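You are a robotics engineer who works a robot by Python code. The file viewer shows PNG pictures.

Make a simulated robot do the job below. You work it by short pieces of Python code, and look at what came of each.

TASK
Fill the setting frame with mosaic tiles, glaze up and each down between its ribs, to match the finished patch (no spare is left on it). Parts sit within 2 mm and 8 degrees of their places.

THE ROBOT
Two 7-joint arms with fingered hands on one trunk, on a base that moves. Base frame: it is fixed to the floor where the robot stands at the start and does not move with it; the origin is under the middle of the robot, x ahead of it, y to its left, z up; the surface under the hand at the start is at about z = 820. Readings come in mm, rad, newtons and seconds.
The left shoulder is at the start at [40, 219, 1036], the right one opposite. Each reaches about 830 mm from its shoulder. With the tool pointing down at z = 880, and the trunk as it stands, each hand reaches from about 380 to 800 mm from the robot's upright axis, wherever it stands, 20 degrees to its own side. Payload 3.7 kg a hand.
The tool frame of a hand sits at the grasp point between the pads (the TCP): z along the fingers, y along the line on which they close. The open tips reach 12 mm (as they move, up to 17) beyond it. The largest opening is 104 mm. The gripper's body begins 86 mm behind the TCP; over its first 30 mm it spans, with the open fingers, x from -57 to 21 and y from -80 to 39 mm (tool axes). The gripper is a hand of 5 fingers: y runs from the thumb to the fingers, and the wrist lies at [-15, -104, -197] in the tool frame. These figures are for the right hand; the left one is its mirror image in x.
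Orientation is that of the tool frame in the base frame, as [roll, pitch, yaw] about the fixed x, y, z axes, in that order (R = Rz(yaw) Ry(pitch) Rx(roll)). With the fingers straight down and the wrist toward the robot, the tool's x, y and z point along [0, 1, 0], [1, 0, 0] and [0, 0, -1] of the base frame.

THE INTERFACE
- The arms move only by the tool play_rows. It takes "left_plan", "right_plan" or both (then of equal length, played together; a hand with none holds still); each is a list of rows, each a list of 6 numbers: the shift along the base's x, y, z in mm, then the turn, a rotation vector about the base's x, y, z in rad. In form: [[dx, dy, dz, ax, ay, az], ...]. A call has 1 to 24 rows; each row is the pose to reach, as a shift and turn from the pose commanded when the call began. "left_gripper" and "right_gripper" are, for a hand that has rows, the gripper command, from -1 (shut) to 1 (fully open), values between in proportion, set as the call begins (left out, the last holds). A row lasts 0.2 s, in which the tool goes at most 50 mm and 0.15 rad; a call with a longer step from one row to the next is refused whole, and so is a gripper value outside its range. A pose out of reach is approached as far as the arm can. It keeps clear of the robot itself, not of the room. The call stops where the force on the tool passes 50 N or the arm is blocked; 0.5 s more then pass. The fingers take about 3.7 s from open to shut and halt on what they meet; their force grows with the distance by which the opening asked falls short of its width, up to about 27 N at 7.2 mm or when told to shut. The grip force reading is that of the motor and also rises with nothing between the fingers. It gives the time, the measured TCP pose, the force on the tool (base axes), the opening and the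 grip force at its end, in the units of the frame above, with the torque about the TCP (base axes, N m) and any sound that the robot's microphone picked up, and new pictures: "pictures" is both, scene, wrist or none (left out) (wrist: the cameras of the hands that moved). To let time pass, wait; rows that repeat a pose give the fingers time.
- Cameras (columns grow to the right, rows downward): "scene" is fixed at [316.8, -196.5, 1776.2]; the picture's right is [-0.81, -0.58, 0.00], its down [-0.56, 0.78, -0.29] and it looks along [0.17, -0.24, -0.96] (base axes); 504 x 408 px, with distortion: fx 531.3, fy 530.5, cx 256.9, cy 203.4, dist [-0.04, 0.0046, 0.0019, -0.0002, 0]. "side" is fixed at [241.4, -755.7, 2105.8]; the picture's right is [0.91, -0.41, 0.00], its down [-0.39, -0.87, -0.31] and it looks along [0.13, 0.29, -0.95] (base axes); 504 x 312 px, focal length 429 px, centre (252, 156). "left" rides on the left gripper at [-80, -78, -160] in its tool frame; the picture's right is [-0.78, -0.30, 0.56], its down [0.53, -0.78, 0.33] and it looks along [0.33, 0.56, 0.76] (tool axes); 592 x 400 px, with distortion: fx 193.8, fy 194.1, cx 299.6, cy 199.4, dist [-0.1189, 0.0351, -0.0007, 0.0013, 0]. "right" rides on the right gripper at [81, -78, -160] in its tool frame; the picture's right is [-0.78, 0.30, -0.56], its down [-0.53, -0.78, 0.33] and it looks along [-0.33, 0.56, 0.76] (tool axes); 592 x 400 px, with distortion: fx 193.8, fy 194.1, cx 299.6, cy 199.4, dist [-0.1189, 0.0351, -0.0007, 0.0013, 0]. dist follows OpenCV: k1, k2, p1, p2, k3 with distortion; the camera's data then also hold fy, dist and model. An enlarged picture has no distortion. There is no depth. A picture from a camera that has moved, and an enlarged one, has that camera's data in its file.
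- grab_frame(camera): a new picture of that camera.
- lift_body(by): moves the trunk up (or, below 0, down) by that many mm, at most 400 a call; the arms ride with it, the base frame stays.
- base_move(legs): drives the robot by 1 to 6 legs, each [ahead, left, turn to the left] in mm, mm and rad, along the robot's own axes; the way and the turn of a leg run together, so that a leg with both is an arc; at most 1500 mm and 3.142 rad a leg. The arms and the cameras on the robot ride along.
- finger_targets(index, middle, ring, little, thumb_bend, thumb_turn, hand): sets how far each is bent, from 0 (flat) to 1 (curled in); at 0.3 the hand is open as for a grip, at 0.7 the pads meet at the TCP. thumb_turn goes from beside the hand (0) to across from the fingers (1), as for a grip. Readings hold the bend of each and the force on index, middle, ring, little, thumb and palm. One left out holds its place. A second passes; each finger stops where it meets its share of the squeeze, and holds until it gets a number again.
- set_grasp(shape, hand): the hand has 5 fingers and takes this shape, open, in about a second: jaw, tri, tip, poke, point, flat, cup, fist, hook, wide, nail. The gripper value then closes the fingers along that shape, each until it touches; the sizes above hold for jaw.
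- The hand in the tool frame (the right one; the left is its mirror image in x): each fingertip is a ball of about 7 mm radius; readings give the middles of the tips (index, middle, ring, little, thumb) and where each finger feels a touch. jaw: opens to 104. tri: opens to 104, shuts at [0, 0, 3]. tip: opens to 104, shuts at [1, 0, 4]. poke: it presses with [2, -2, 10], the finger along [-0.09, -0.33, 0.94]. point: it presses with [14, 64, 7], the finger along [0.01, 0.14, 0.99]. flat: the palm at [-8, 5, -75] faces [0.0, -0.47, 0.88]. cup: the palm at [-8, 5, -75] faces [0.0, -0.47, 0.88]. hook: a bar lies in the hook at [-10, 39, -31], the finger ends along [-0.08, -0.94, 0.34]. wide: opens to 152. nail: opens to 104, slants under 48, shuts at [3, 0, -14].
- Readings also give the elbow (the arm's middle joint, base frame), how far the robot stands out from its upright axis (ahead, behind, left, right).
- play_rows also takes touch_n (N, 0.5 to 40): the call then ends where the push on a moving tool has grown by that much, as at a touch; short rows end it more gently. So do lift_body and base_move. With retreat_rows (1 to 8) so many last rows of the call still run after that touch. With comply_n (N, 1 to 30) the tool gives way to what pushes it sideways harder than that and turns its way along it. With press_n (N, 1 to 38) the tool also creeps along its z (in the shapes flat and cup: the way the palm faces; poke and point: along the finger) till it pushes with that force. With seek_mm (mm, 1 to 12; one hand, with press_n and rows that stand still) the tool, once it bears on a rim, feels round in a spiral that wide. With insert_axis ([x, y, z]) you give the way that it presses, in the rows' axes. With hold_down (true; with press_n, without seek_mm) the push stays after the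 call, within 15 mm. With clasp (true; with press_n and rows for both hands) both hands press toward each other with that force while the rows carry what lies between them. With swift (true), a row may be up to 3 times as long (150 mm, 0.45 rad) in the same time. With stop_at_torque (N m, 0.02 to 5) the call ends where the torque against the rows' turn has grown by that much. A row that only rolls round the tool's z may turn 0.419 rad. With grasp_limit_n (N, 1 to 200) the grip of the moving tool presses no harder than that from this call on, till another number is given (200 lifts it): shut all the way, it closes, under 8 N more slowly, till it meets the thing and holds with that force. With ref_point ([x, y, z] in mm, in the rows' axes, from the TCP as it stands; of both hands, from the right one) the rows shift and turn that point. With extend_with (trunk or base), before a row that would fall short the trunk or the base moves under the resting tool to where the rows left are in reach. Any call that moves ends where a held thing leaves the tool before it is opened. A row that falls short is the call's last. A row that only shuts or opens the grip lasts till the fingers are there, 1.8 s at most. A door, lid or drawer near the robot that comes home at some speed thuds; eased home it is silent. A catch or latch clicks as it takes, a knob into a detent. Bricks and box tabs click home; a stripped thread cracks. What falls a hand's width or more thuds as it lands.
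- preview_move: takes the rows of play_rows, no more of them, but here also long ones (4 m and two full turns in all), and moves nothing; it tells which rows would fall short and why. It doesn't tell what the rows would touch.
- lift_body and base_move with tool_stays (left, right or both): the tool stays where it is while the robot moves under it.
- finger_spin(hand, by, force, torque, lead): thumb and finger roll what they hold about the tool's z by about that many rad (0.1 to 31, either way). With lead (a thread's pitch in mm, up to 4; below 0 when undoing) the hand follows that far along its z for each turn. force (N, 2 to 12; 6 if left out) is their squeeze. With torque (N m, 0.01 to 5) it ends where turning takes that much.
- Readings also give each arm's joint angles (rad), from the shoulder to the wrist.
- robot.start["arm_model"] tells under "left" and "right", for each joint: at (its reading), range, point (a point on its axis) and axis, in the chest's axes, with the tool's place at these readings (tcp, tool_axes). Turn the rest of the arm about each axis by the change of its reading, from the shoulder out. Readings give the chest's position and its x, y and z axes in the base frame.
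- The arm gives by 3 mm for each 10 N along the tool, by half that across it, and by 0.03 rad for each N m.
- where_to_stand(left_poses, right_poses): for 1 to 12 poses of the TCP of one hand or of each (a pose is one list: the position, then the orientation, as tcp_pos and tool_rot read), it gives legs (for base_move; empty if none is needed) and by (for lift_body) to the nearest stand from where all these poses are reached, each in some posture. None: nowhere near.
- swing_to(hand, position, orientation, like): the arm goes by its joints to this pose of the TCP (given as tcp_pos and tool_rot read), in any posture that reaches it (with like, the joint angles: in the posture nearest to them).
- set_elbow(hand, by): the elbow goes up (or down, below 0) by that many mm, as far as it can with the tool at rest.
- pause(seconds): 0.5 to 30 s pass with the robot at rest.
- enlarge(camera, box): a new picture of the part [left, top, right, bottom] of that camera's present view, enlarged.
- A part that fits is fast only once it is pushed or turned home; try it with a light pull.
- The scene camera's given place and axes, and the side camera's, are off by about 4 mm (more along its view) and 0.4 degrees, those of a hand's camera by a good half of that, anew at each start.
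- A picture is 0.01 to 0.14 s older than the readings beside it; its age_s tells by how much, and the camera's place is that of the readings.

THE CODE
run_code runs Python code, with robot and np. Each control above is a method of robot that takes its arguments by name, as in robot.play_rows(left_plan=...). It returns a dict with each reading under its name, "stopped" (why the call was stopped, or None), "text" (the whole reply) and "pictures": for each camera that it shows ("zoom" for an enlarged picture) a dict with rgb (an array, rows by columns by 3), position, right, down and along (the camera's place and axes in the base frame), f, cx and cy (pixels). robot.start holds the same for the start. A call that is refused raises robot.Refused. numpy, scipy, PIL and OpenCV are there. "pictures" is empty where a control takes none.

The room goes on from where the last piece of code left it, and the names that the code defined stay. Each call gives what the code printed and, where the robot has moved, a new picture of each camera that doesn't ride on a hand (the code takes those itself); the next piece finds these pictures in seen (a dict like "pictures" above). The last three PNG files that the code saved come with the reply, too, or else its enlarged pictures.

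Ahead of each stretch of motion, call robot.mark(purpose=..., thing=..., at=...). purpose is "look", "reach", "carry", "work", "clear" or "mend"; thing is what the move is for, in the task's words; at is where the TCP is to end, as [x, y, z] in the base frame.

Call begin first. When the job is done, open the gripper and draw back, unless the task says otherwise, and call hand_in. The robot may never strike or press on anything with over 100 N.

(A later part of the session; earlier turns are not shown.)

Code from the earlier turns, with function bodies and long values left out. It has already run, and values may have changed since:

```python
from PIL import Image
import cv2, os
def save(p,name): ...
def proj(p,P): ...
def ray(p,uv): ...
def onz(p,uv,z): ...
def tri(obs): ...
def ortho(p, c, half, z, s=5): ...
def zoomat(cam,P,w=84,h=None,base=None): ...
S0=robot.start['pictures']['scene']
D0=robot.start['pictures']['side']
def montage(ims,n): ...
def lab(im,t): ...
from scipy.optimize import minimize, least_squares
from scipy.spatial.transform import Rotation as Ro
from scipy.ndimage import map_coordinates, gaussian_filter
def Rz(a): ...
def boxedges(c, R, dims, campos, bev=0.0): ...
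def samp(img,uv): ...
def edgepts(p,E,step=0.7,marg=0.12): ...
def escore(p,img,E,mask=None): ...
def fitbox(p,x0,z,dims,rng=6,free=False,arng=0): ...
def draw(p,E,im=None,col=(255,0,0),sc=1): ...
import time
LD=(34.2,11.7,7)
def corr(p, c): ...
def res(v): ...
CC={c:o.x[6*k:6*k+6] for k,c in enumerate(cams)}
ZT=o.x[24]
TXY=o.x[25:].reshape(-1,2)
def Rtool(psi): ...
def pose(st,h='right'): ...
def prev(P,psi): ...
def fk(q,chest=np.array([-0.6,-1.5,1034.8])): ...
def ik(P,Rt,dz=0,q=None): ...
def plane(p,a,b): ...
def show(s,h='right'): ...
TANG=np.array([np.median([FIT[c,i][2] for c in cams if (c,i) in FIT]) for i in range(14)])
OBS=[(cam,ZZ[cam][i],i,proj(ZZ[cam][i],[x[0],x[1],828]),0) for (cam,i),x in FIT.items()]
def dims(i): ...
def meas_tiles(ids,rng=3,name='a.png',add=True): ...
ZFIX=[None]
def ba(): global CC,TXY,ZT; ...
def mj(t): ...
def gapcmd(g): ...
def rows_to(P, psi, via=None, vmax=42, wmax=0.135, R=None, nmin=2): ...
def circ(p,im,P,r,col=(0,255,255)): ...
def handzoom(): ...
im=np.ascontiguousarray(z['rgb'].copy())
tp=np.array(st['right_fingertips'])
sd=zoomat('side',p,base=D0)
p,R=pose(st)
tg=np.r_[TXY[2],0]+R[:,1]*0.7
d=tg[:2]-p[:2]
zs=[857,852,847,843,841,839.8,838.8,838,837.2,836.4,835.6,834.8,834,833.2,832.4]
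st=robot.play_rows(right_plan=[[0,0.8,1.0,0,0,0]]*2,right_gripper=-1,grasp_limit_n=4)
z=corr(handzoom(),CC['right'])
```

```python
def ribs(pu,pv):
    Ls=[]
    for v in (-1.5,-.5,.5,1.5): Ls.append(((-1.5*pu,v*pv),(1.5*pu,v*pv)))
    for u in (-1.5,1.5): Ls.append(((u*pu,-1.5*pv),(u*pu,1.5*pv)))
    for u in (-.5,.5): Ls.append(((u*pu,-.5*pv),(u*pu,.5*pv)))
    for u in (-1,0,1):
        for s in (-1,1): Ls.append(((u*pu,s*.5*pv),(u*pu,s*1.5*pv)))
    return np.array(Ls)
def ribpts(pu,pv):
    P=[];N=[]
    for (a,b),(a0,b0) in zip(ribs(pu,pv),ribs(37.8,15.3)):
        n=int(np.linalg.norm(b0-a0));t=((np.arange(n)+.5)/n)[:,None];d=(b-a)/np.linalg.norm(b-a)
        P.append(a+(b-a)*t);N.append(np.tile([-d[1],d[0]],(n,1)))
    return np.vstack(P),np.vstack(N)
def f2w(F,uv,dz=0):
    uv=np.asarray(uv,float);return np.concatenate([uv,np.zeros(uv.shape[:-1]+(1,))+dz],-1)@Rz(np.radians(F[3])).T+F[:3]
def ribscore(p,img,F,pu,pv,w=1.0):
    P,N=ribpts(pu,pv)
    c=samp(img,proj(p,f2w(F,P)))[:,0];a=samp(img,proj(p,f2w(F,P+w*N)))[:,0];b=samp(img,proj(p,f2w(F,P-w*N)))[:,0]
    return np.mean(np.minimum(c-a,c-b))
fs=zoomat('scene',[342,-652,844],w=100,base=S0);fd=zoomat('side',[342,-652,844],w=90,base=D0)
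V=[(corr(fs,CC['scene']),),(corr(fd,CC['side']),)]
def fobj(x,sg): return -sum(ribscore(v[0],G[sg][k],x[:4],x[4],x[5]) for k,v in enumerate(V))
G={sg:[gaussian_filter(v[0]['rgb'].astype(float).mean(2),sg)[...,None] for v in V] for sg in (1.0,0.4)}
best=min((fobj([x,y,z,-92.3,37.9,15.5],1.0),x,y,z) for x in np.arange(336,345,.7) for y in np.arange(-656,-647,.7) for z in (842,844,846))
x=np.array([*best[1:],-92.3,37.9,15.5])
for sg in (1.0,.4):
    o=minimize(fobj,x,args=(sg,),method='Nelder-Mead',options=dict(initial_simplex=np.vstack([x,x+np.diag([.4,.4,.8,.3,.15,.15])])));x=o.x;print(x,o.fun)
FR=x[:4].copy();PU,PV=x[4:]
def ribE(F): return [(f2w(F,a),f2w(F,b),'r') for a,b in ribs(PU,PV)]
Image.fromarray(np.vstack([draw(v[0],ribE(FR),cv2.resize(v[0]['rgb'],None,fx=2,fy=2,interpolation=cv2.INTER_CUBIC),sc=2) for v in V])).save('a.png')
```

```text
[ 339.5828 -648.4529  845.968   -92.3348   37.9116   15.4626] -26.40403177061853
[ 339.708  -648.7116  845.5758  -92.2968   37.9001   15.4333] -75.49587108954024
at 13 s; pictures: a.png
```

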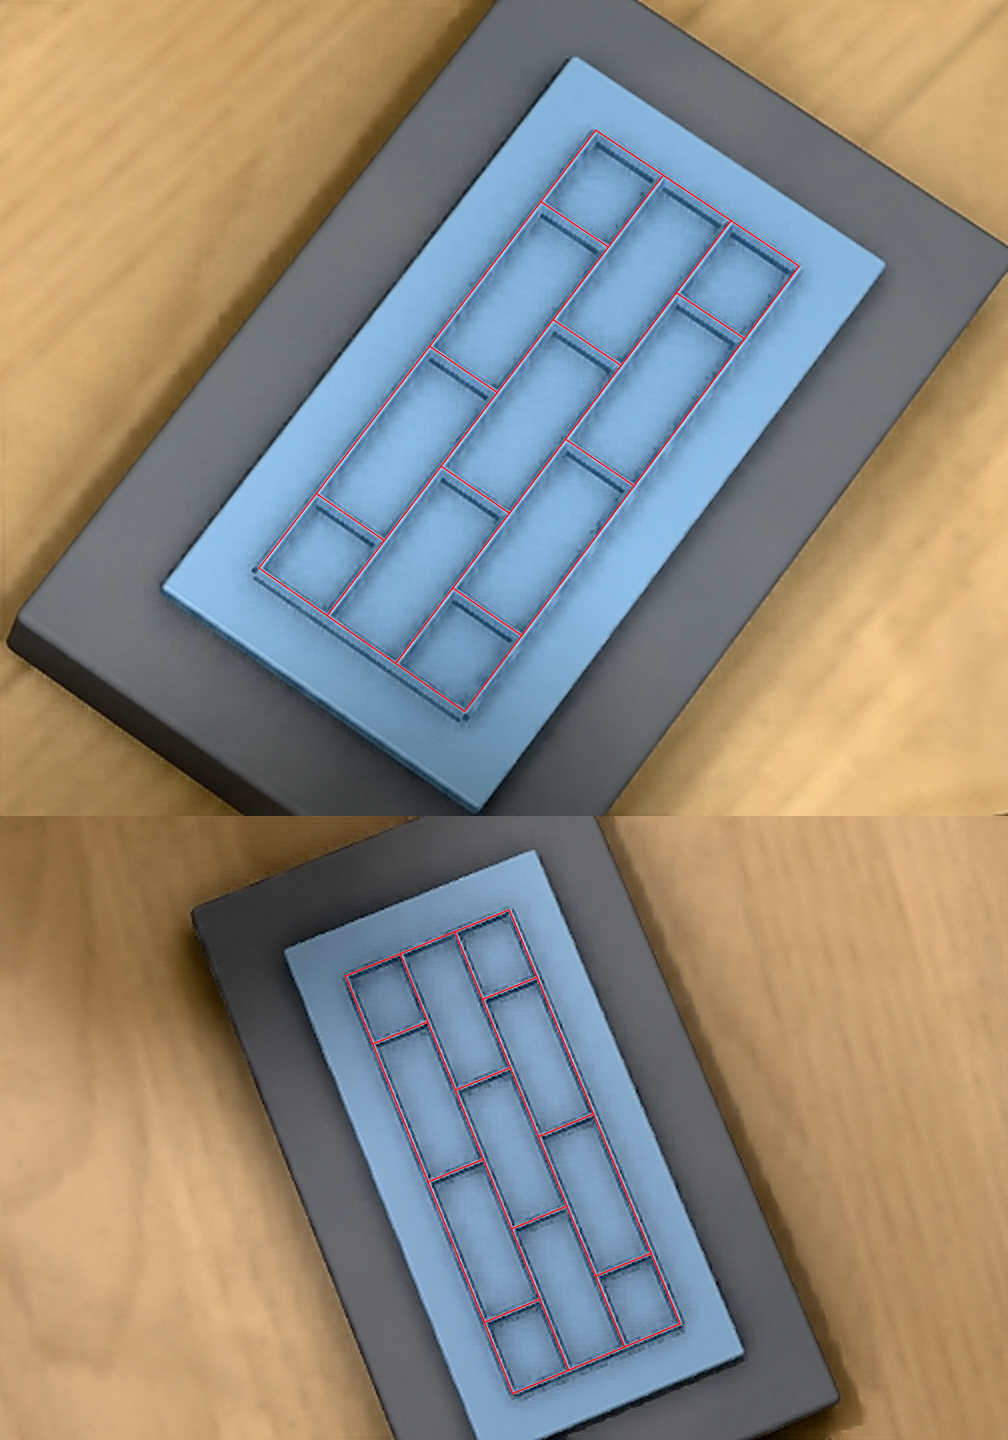

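```python
CELL={'a1':(-1.25,1),'a2':(-.5,1),'a3':(.5,1),'a4':(1.25,1),'b1':(-1,0),'b2':(0,0),'b3':(1,0),'c1':(-1.25,-1),'c2':(-.5,-1),'c3':(.5,-1),'c4':(1.25,-1)}
def cell(n,F=None): return f2w(FR if F is None else F,np.array(CELL[n])*[PU,PV])
FL=np.array([[0,1,0],[1,0,0],[0,0,-1.]])
def toH(z):
    p,R=pose(st);M=(R@FL).T;q=dict(z);q['position']=M@(z['position']-p)
    for k in('right','down','along'): q[k]=M@z[k]
    return q
def fit6(p,x0,dm,idx,sigs=(2.0,0.8)):
    # x = x,y,z,yaw,pitch,roll (deg)
    im=p['rgb'].astype(float);x=np.array(x0,float);idx=list(idx);stp=np.array([.6,.6,.6,2,2,3])[idx]
    def E(x): return boxedges(x[:3],Ro.from_euler('ZYX',x[3:],degrees=True).as_matrix(),dm,p['position'])
    for k,sg in enumerate(sigs):
        img=gaussian_filter(im,(sg,sg,0))
        def f(v):
            y=x.copy();y[idx]=v;return -escore(p,img,E(y))
        o=minimize(f,x[idx],method='Nelder-Mead',options=dict(initial_simplex=np.vstack([x[idx],x[idx]+np.diag(stp/(k+1))]),xatol=.02,fatol=1e-3));x[idx]=o.x
    return x,-o.fun,E(x)
def big(p,E,box=(150,100,450,350),sc=2):
    im=draw(p,E,cv2.resize(p['rgb'],None,fx=sc,fy=sc,interpolation=cv2.INTER_CUBIC),sc=sc)
    return im[box[1]*sc:box[3]*sc,box[0]*sc:box[2]*sc]
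def inhand(dm,zH,yaw,name='a.png',x0=(-1.3,0.5)):
    z=toH(corr(handzoom(),CC['right']))
    x,s=fitbox(z,[*x0,yaw],zH,dm,rng=3,arng=6)
    a,sa,Ea=fit6(z,[x[0],x[1],zH,x[2],0,0],dm,(0,1,3),sigs=(.8,))
    b,sb,Eb=fit6(z,a,dm,(0,1,3,4,5))
    print('inhand',a.round(2),round(sa,2),b.round(2),round(sb,2))
    Image.fromarray(np.hstack([big(z,Ea),big(z,[])])).save(name);return a,b
IH0,_=inhand(LD,-4.6,90,'b.png')
CMD=np.r_[pose(st)[0]+[0,-.5,.5],-36.6];RES=[]
def play(W,**kw):
    # W: absolute rows x,y,z,psi relative to my own record of the commanded pose
    global st,CMD
    W=np.array(W,float);rows=[[*(w[:3]-CMD[:3]),0,0,np.radians(w[3]-CMD[3])] for w in W]
    st=robot.play_rows(right_plan=[[float(v) for v in r] for r in rows],**kw);p,R=pose(st)
    m=np.r_[p,np.degrees(np.arctan2(R[1,1],R[0,1]))]
    CMD=W[-1].copy()
    print('t',st['time'],'stop',st['stopped'],'| cmd',CMD.round(1),'err',(m-CMD).round(1),'tilt',R[:2,2].round(3),'gap',st['right_finger_gap'],'grip',st['right_grip_force'],'F',st['right_contact_force'],'ff',st['right_finger forces'][0],st['right_finger forces'][4])
    print('    tips',st['right_fingertips'][0],st['right_fingertips'][4],'touch',st.get('right_touch'),'q',np.round(st['right_joint angles'],2))
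    if 'short' in st['text']: print(st['text'][:400])
    if st['stopped']: CMD=m
    else: RES.append(m-CMD)
    return st
def path(T,via=(),vmax=44,wmax=7.8,nmin=2,start=None,rot=(0.0,1.0)):
    S=CMD if start is None else np.array(start,float);T=np.array(T,float);C=np.array([S[:3]]+list(via)+[T[:3]],float)
    def bez(t):
        c=C.copy()
        while len(c)>1: c=c[:-1]*(1-t)+c[1:]*t
        return c[0]
    for n in range(nmin,25):
        u=np.arange(n+1)/n;ts=0.5*mj(u)+0.5*u if len(via) else mj(u);tr=mj(np.clip((u-rot[0])/(rot[1]-rot[0]),0,1))
        W=np.array([np.r_[bez(t),S[3]+(T[3]-S[3])*r] for t,r in zip(ts,tr)]);d=np.diff(W,axis=0)
        if np.linalg.norm(d[:,:3],axis=1).max()<=vmax and abs(d[:,3]).max()<=wmax: break
    return W[1:]
def arc(T,top=905,**k):
    T=np.array(T,float);a=[CMD[0],CMD[1],top];b=[T[0],T[1],top]
    return path(T,via=[[CMD[0],CMD[1],(CMD[2]+top)/2+5],a,b,[T[0],T[1],(T[2]+top)/2]],rot=(0.1,0.97),**k)
def mark(pu,th,at): robot.mark(purpose=pu,thing=th,at=[round(float(v),1) for v in at[:3]])
def target(n,ih,F=None):
    F=FR if F is None else F
    psi=F[3]-ih[3];psi=(psi+135)%180-135
    return np.r_[cell(n,F)[:2]-(Rz(np.radians(psi))@ih[:3])[:2],0,psi]
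T=target('c3',IH0);T[2]=868
mark('carry','long orange mosaic tile',[T[0],T[1],855])
W=arc(T);print(len(W),W[:4]);play(W)
IH,_=inhand(LD,-4.6,90)
save(robot.enlarge(camera='right',box=[195,170,375,292])['pictures']['zoom'],'c.png')
```

```text
inhand [ 0.93  0.35 -4.6  91.56  0.    0.  ] 3.72 [ 0.97  0.48 -4.6  91.24  0.96  0.67] 3.74
21 [[ 537.8589 -344.0618  842.0214  -36.6   ]
 [ 537.4683 -344.6482  848.1961  -36.6   ]
 [ 536.1022 -346.6994  855.0245  -36.3695]
 [ 532.9011 -351.5058  862.1745  -35.6114]]
t 16.9 stop stopped in row 16 (right hand): the held thing left the tool; the commanded pose is now the measured one | cmd [ 322.6 -667.3  868.    -3.9] err [16.9 27.7 19.1 -6.5] tilt [-0.005  0.005] gap 1.2 grip 0.1 F [-0.4, -0.2, 1.2] ff 0.1 0.0
    tips [2.3, 4.5, 4.3] [1.2, -7.8, 2.0] touch None q [ 2.01  1.87 -1.7   1.57  1.52 -1.23 -0.13]
inhand [ -2.68  -4.53  -4.6  104.04   0.     0.  ] 3.2 [ -2.59  -4.95  -4.6  106.68  -3.02   0.66] 3.28
at 17 s; pictures: scene, side, b.png, a.png, c.png
```

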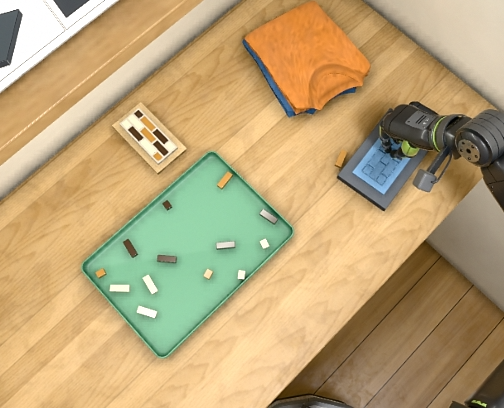

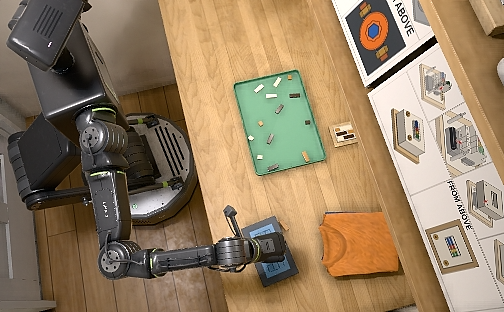

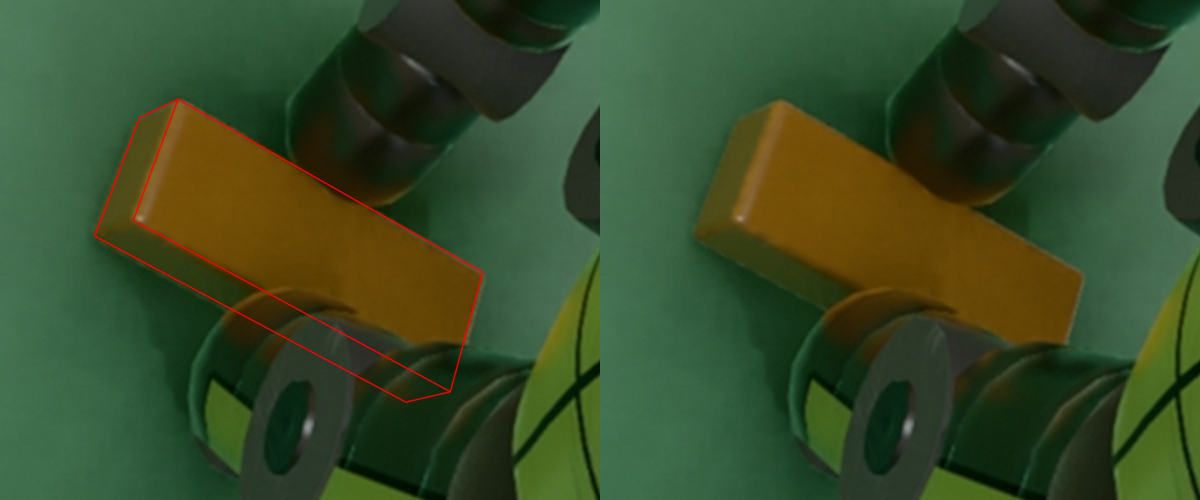

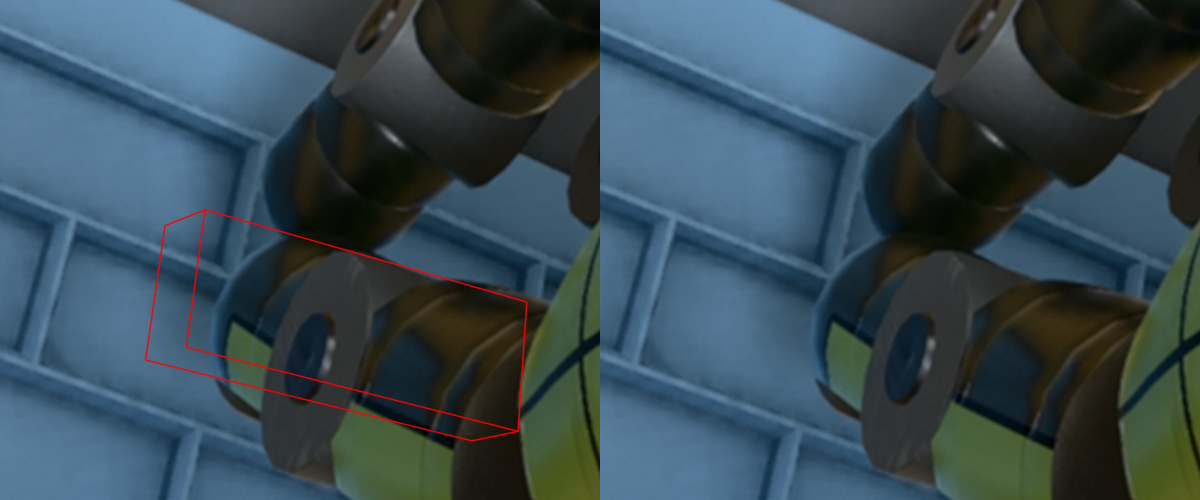

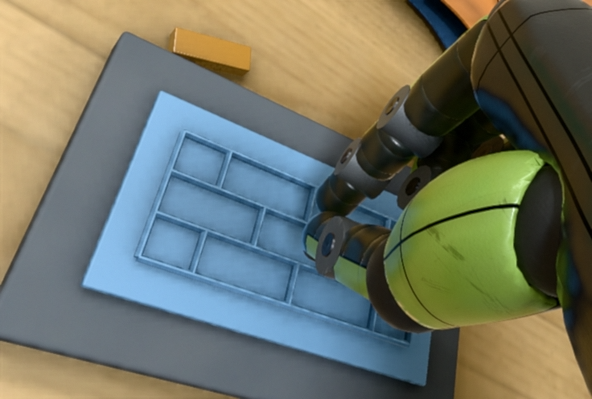

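```python
print(st['text'])
Pd=onz(corr(seen['scene'],CC['scene']),[(342,158)],830)[0];print(Pd)
zr=corr(zoomat('right',Pd,w=98),CC['right']);zs_=corr(zoomat('scene',Pd,base=S0),CC['scene'])
Image.fromarray(np.hstack([big(zr,[],(146,75,446,325),sc=3),ortho(zs_,Pd,37.5,830,10)])).save('a.png')
```

```text
time: 16.9
left_tcp_pos: [550.1, 69.4, 1089.8]
left_tool_rot: [-3.141, -0.003, 1.572]
left_contact_force: [-0.1, 0.8, 0.4]
left_ft_torque: [0.01, -0.02, 0.02]
left_finger_gap: 103.9
left_grip_force: 0.0
left_shape: jaw
left_bend: [0.3, 0.3, 0.3, 0.3, 0.3, 0.97]
left_finger forces: [0.0, 0.0, 0.0, 0.0, 0.0, 0.1]
left_fingertips: [[-6.0, 57.9, 3.0], [11.2, 58.4, 4.0], [27.7, 60.5, -0.1], [42.8, 57.1, -19.5], [0.3, -59.6, 2.2]]
left_joint angles: [1.934, 0.368, -1.272, 1.391, 1.274, -1.709, 0.963]
left_elbow: [318.8, 314.9, 1155.0]
right_tcp_pos: [339.5, -639.6, 887.1]
right_tool_rot: [-3.136, -0.004, 1.39]
right_contact_force: [-0.4, -0.2, 1.2]
right_ft_torque: [0.05, 0.03, 0.03]
right_finger_gap: 1.2
right_grip_force: 0.1
right_shape: tip
right_bend: [0.7, 0.95, 0.96, 0.97, 0.68, 1.0]
right_finger forces: [0.1, 0.0, 0.0, 0.1, 0.0, 0.0]
right_fingertips: [[2.3, 4.5, 4.3], [-8.1, -4.3, -49.8], [-25.1, -6.6, -56.9], [-37.0, -7.9, -62.9], [1.2, -7.8, 2.0]]
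right_joint angles: [2.007, 1.869, -1.695, 1.567, 1.525, -1.227, -0.134]
right_elbow: [-25.8, -530.3, 1004.9]
right joints allow a turn about the tool's z of: [1.92, -1.571]
trunk travel left (down, up): [-276.0, 196.0]
robot x, y, heading: [-0.1, -0.9, 0.005]
stands out: [627.0, 409.0, 387.0, 705.0]
chest position: [0.7, -2.1, 1038.5]
chest axes: [[1.0, 0.0, -0.0005], [0.0, 1.0, 0.0025], [0.0005, -0.0025, 1.0]]
stopped in row 16 (right hand): the held thing left the tool; the commanded pose is now the measured one
[ 410.085  -598.3885  830.    ]
at 17 s; pictures: a.png
```

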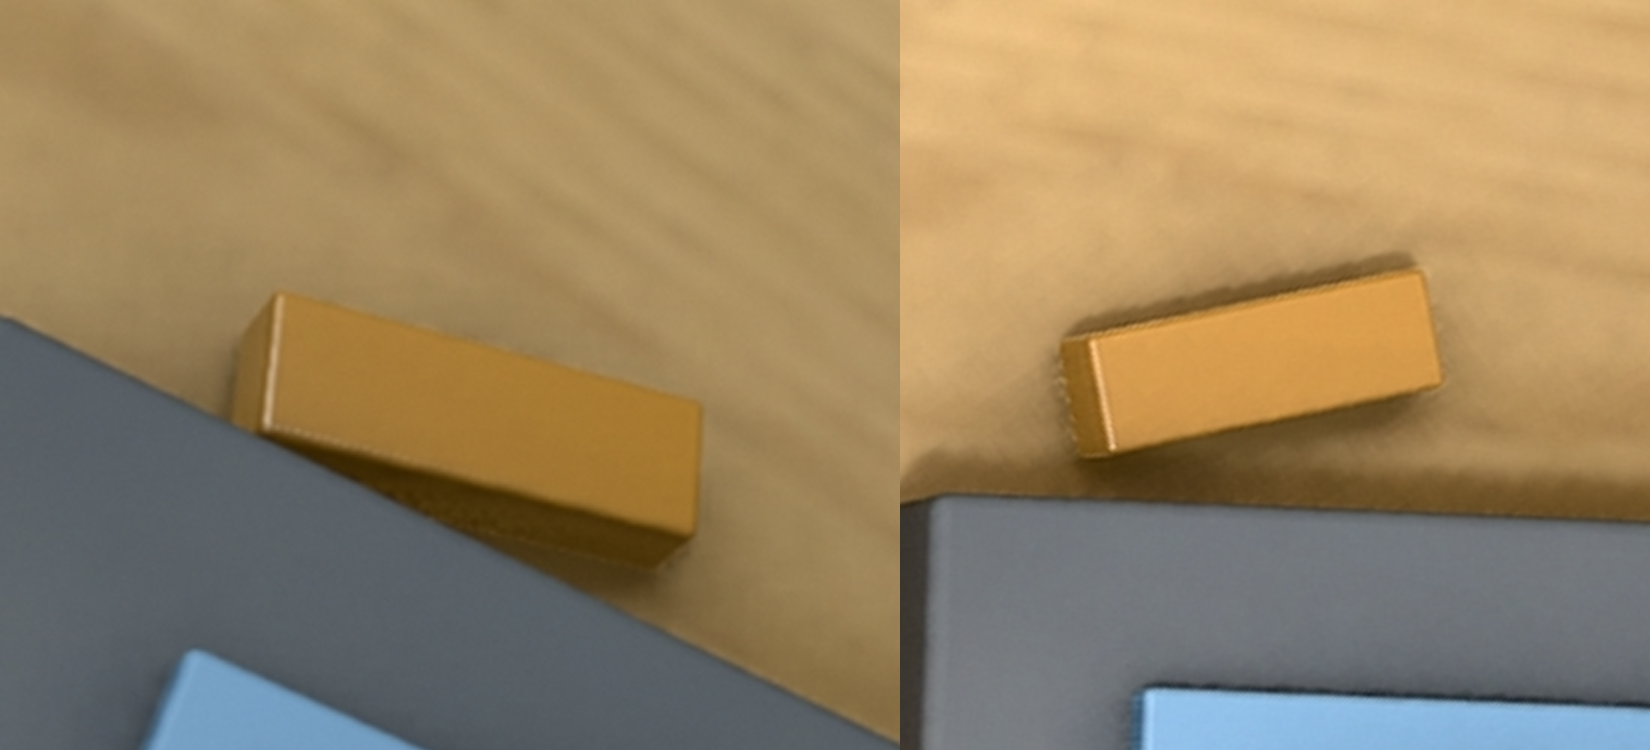

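```python
FV=[]
def framepics(pts=((-38,0),(0,0),(38,0))):
    base=robot.grab_frame(camera='right')['pictures']['right']
    return [zoomat('right',f2w(FR,uv),w=98,base=base) for uv in pts]
FV.append(framepics());DROP0=(zr,zs_)
T=[*TXY[4],852,TANG[4]-90]
mark('reach','long brown mosaic tile',[T[0],T[1],828])
st=robot.set_grasp(shape='nail',hand='right');show(st)
W=path(T,via=[[380,-560,915],[T[0],T[1]-20,915],[T[0],T[1],880]],nmin=18);print(len(W))
play(W,right_gripper=gapcmd(23),grasp_limit_n=200)
print(st['right_fingertips'],st['right_bend'])
Image.fromarray(handzoom()['rgb']).resize((1184,800),Image.BICUBIC).save('a.png')
```

```text
t 17.9 stop None | pos [ 339.8 -639.3  887.4] psi -10.5 z [-0.005  0.003] gap 94.8 grip 0.0 F [-0.3, 0.3, 0.9] ff [0.1, 0.0, 0.1, 0.1, 0.0, 0.0]
   tips [[0.3, 52.8, 4.4], [-9.2, -4.4, -46.9], [-24.9, -7.1, -54.8], [-37.1, -7.9, -60.8], [-1.0, -57.1, 2.4]] q [2.007, 1.869, -1.695, 1.567, 1.522, -1.227, -0.131] chest [0.9, -1.7, 1038.5]
18
t 21.9 stop None | cmd [ 489.4 -331.5  852.   -48.8] err [ 1.5  1.  -1.3  0.1] tilt [-0.001  0.006] gap 23.7 grip 0.1 F [0.1, 0.7, 0.5] ff 0.0 0.0
    tips [2.3, 18.1, -13.7] [2.0, -18.8, -14.9] touch None q [ 1.78  1.03 -1.79  1.97  1.02 -1.62  1.78]
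[[2.3, 18.1, -13.7], [-9.2, -4.4, -46.9], [-24.9, -7.1, -54.8], [-35.9, -7.9, -62.5], [2.0, -18.8, -14.9]] [0.72, 0.93, 0.95, 0.96, 0.5, 1.0]
at 22 s; pictures: scene, side, a.png
```

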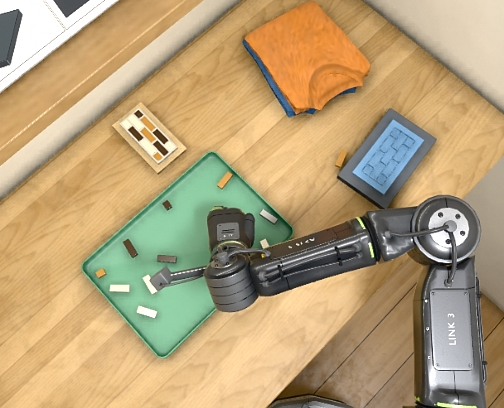

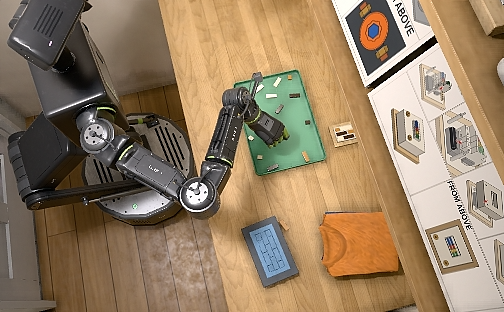

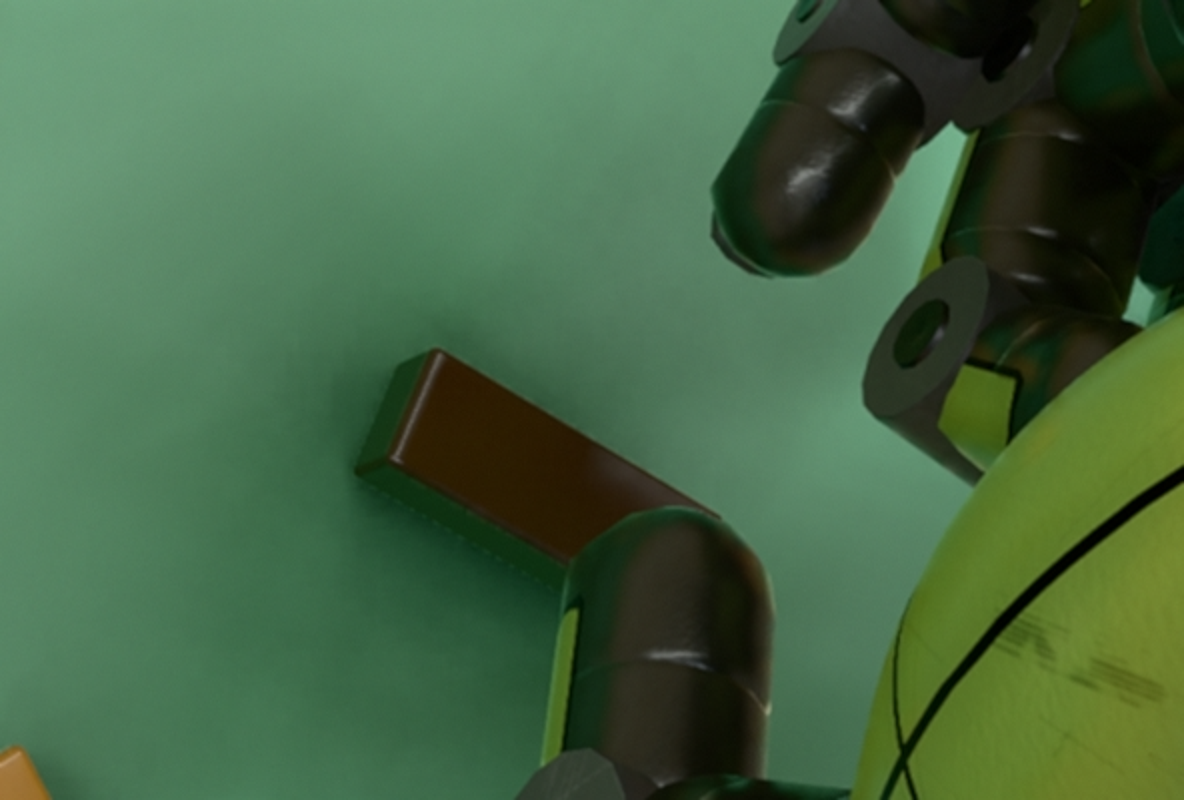

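```python
def handzoom(): return robot.enlarge(camera='right',box=[255,200,354,267])['pictures']['zoom']
def seeH(i,rng=3):
    p,R=pose(st);z=corr(handzoom(),CC['right'])
    x,s=fitbox(z,[*TXY[i],TANG[i]],ZT,dims(i),rng=rng);print('tile',i,(x-[*TXY[i],TANG[i]]).round(2),round(s,1))
    Image.fromarray(big(z,boxedges(np.array([x[0],x[1],ZT]),Rz(np.radians(x[2])),dims(i),z['position']),(50,50,450,380))).save('b.png')
    return x
x=seeH(4)
OFF=np.array([0.8,0.5,-0.6])
CMD[:3]+=OFF
PIN=np.array([-0.4,2.5,0])
tg=np.r_[(x[:2]+TXY[4])/2,0]-Rz(np.radians(CMD[3]))@PIN
play(path([tg[0],tg[1],823.5,CMD[3]],nmin=5))
st=robot.play_rows(right_plan=[[0]*6]*3,press_n=3);show(st);print(st.get('right_touch'));print(st['text'][-300:])
Image.fromarray(handzoom()['rgb']).resize((1184,800),Image.BICUBIC).save('a.png')
```

```text
tile 4 [ 0.6  -0.01 -0.05] 4.3
t 23.4 stop None | cmd [ 488.1 -333.5  823.5  -48.8] err [-0.3  0.4 -0.3  0.1] tilt [-0.001  0.006] gap 23.7 grip 0.0 F [0.3, -0.7, -1.0] ff 0.1 0.0
    tips [2.3, 18.1, -13.7] [2.0, -18.8, -14.9] touch None q [ 1.72  1.04 -1.81  1.98  0.97 -1.58  1.81]
t 24.4 stop None | pos [ 488.4 -331.8  819.7] psi -48.7 z [-0.001  0.006] gap 23.7 grip 0.1 F [-0.5, -0.4, -0.7] ff [0.1, 0.0, 0.0, 0.0, 0.0, 0.0]
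   tips [[2.3, 18.1, -13.7], [-9.2, -4.4, -46.9], [-24.9, -7.1, -54.8], [-35.9, -7.9, -62.5], [2.0, -18.8, -14.9]] q [1.716, 1.04, -1.813, 1.976, 0.963, -1.578, 1.817] chest [1.0, -1.0, 1038.5]
None
joints allow a turn about the tool's z of: [1.571, -4.189]
trunk travel left (down, up): [-276.0, 196.0]
robot x, y, heading: [-0.1, -0.9, 0.005]
stands out: [627.0, 409.0, 388.0, 555.0]
chest position: [1.0, -1.0, 1038.5]
chest axes: [[1.0, 0.0, -0.0019], [0.0, 1.0, 0.0011], [0.0019, -0.0011, 1.0]]
at 24 s; pictures: scene, side, b.png, a.png
```

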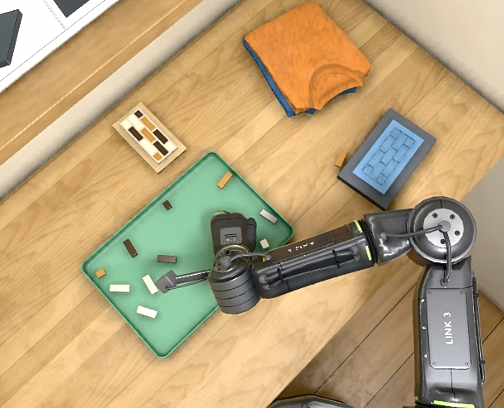

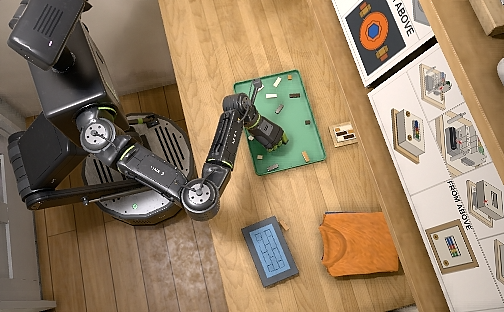

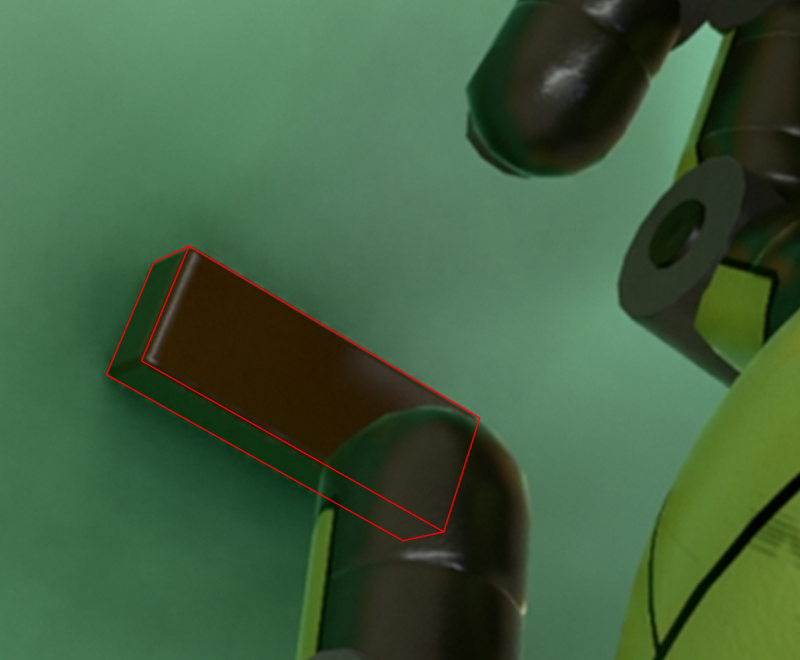

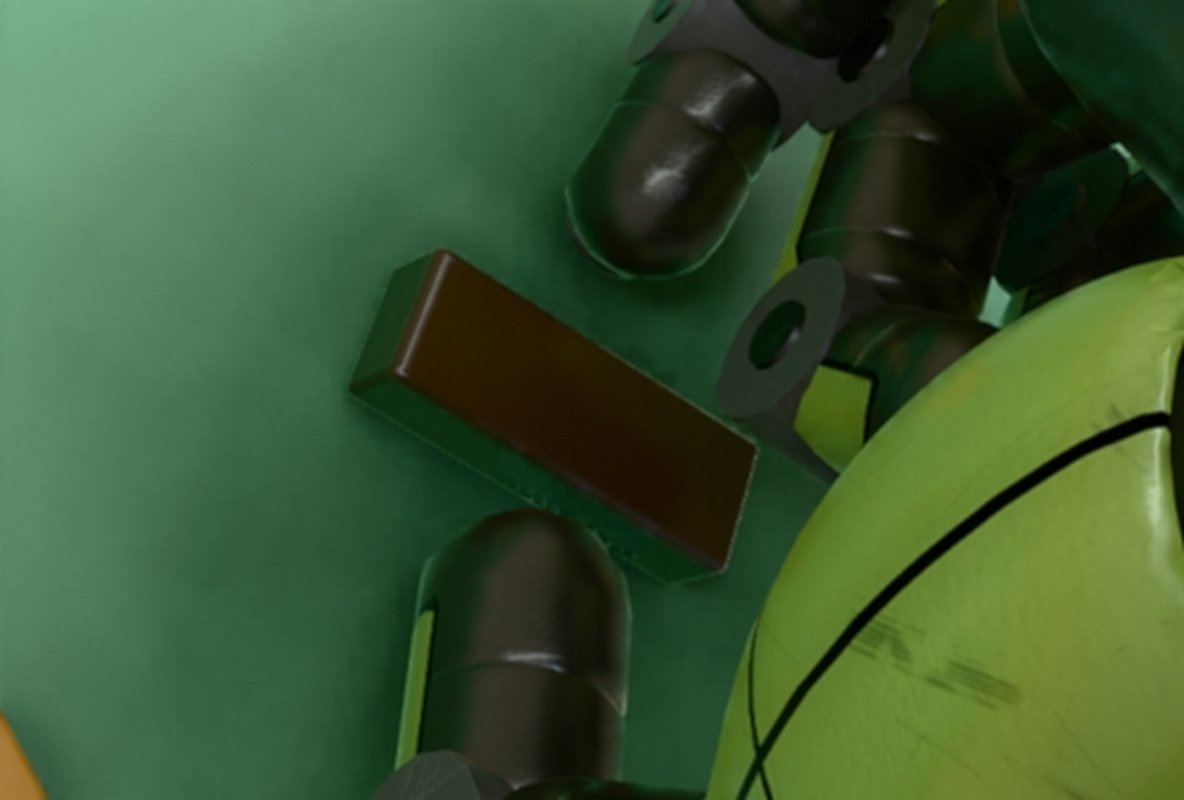

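```python
meas_tiles([4,9,10,7],rng=1,name='c.png')
st=robot.play_rows(right_plan=[[0]*6]*4,press_n=3);show(st);print(st.get('right_touch'))
if st['right_finger forces'][0]+st['right_finger forces'][4]>0.8:
    st=robot.play_rows(right_plan=[[0]*6]*2,press_n=3,right_gripper=-1,grasp_limit_n=5);show(st);print(st.get('right_touch'))
Image.fromarray(handzoom()['rgb']).resize((1184,800),Image.BICUBIC).save('a.png')
```

```text
4 [-0.14  0.45 -0.76] 4.2
9 [-0.55  0.49 -0.21] 4.7
10 [-0.38  0.62  0.12] 7.0
7 [-0.85  0.45 -0.14] 5.7
t 25.6 stop None | pos [ 488.3 -332.3  816.2] psi -48.7 z [0.001 0.005] gap 23.4 grip 0.1 F [-1.2, -1.6, 3.3] ff [2.4, 0.0, 0.0, 0.0, 0.4, 0.0]
   tips [[2.9, 19.4, -14.4], [-9.2, -4.4, -46.9], [-24.9, -7.1, -54.8], [-35.9, -7.9, -62.5], [2.0, -18.8, -14.9]] q [1.707, 1.04, -1.815, 1.972, 0.955, -1.571, 1.82] chest [0.6, -0.9, 1038.6]
[[5.4, 15.3, -7.2], None, None, None, [1.6, -19.2, -6.6]]
t 27.5 stop None | pos [ 489.1 -332.5  817.7] psi -48.7 z [0.001 0.005] gap 8.2 grip 5.0 F [-1.1, 0.2, 3.4] ff [7.8, 0.0, 0.1, 0.0, 5.9, 0.0]
   tips [[3.5, 7.8, -14.3], [-7.7, -4.3, -53.5], [-25.1, -6.8, -60.4], [-35.6, -6.7, -65.7], [3.5, -14.5, -15.7]] q [1.707, 1.04, -1.815, 1.972, 0.955, -1.573, 1.82] chest [0.7, -0.7, 1038.6]
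[[3.3, 5.0, -11.1], None, None, None, [1.8, -9.3, -13.2]]
at 28 s; pictures: scene, side, c.png, a.png
```

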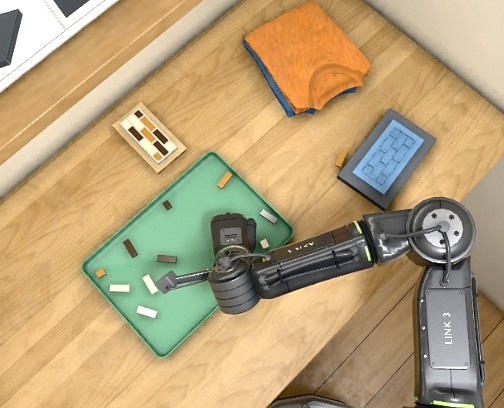

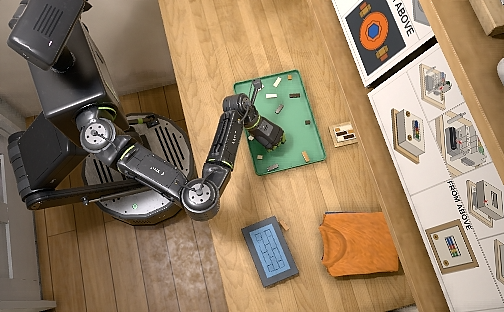

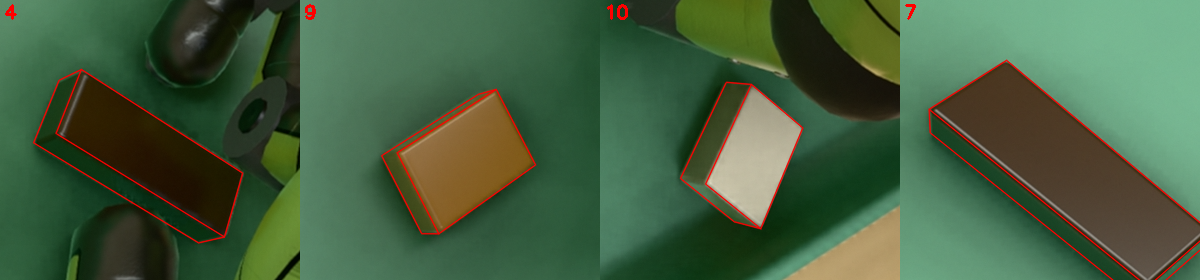

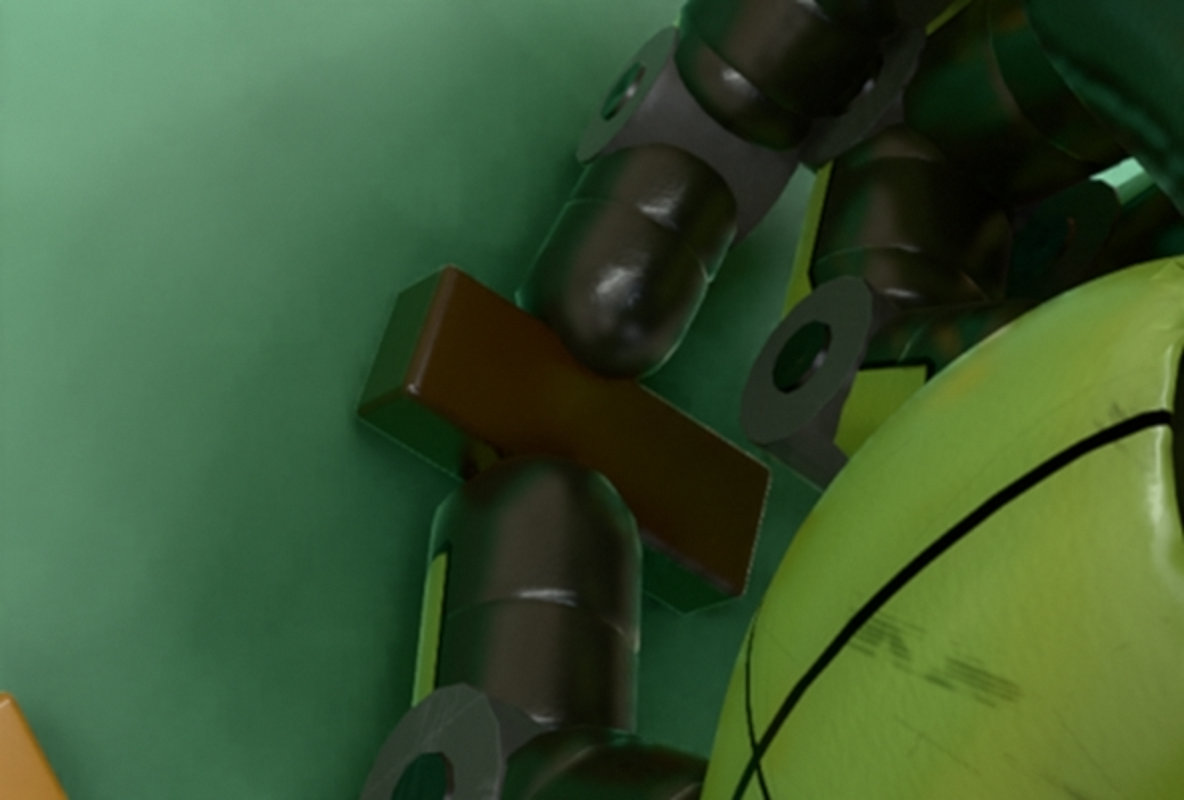

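```python
CMD=np.array([488.4,-332.8,816.6,-48.8])
mark('carry','long brown mosaic tile',[*cell('a3')[:2],837])
za=handzoom()
play([CMD+[0,0,4,0],CMD+[0,0,10,0]])
zb=handzoom();time.sleep(2);rr=robot.enlarge(camera='right',box=[255,200,354,267]);zc=rr['pictures']['zoom'];print(rr.keys(),rr.get('time'))
Image.fromarray(np.hstack([big(z,[],(150,100,410,330)) for z in (za,zb,zc)])).save('b.png')
IH,IH6=inhand(LD,15.2,90,x0=(-2,2.5))
```

```text
t 28.3 stop None | cmd [ 488.4 -332.8  826.6  -48.8] err [ 0.5  0.5 -0.1  0.1] tilt [-0.001  0.007] gap 7.8 grip 4.8 F [-0.4, 0.4, -0.4] ff 4.4 5.1
    tips [3.5, 7.8, -14.3] [3.5, -14.5, -15.7] touch [[2.7, 2.4, -12.9], None, None, None, [2.0, -8.6, -12.7]] q [ 1.72  1.04 -1.8   1.98  0.97 -1.59  1.81]
dict_keys(['stopped', 'text', '5.82 times; it has an f, cx and cy of its own', 'pictures']) None
inhand [-2.09  0.94 15.2  91.45  0.    0.  ] 4.16 [-1.87  0.93 15.2  91.41 -0.12  3.56] 4.25
at 28 s; pictures: scene, side, b.png, a.png
```

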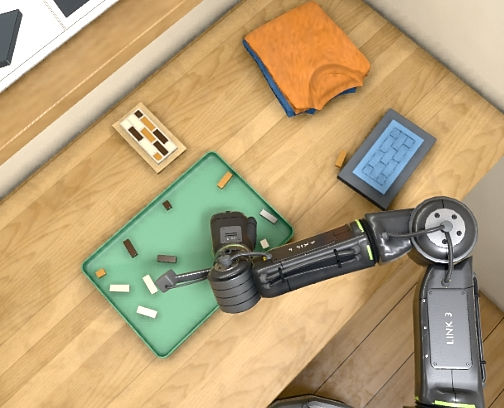

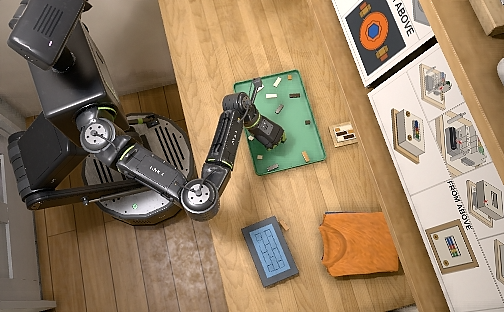

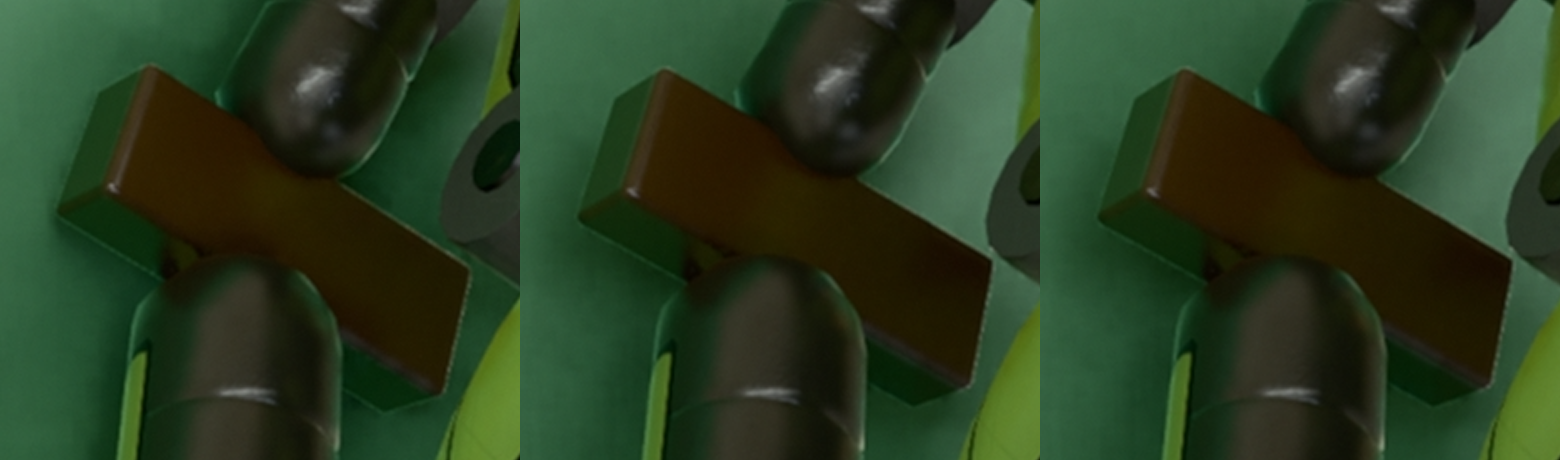

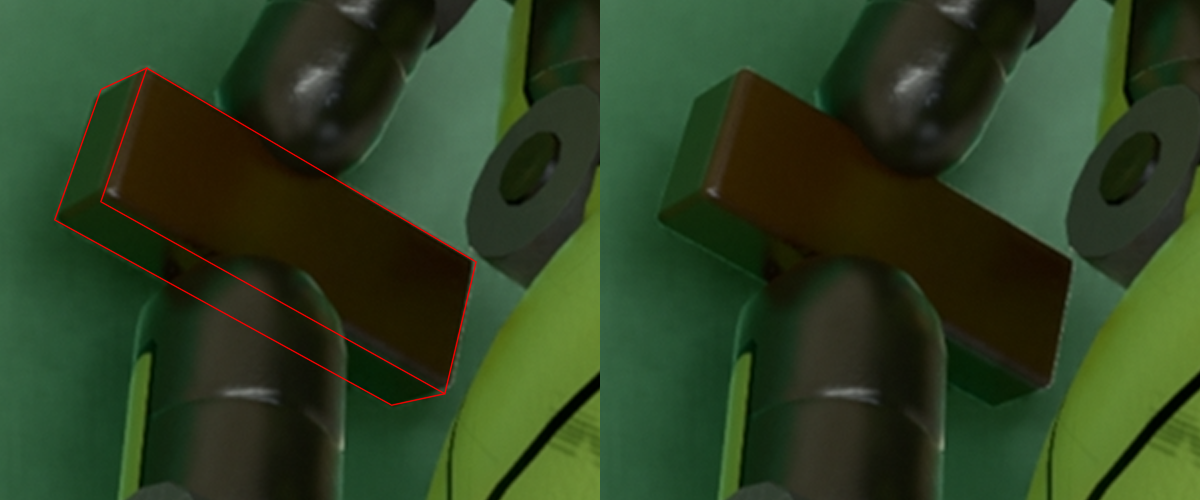

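```python
T=target('a3',IH);T[2]=850
W=arc(T,top=885);print(len(W));play(W)
IH,IH6=inhand(LD,15.2,90,x0=(-2,2.5))
FV.append(framepics())
Image.fromarray(np.hstack([draw(corr(z,CC['right']),ribE(FR)) for z in FV[-1][:2]])).save('c.png')
Image.fromarray(FV[-1][0]['rgb']).resize((1184,800),Image.BICUBIC).save('b.png')
```

```text
20
t 32.9 stop None | cmd [ 356.4 -669.3  850.    -3.7] err [ 1.3  1.3 -0.5  0. ] tilt [-0.001  0.006] gap 7.9 grip 4.9 F [-0.4, 0.3, -0.4] ff 5.4 5.6
    tips [3.5, 7.8, -14.3] [3.5, -14.5, -15.7] touch [[1.5, 3.2, -12.3], None, None, None, [1.8, -8.0, -13.1]] q [ 1.88  1.78 -1.75  1.34  1.74 -1.08 -0.43]
inhand [-3.66 -0.61 15.2  91.56  0.    0.  ] 4.06 [-3.45 -0.6  15.2  91.48  0.01  3.73] 4.15
at 33 s; pictures: scene, side, a.png, c.png, b.png
```

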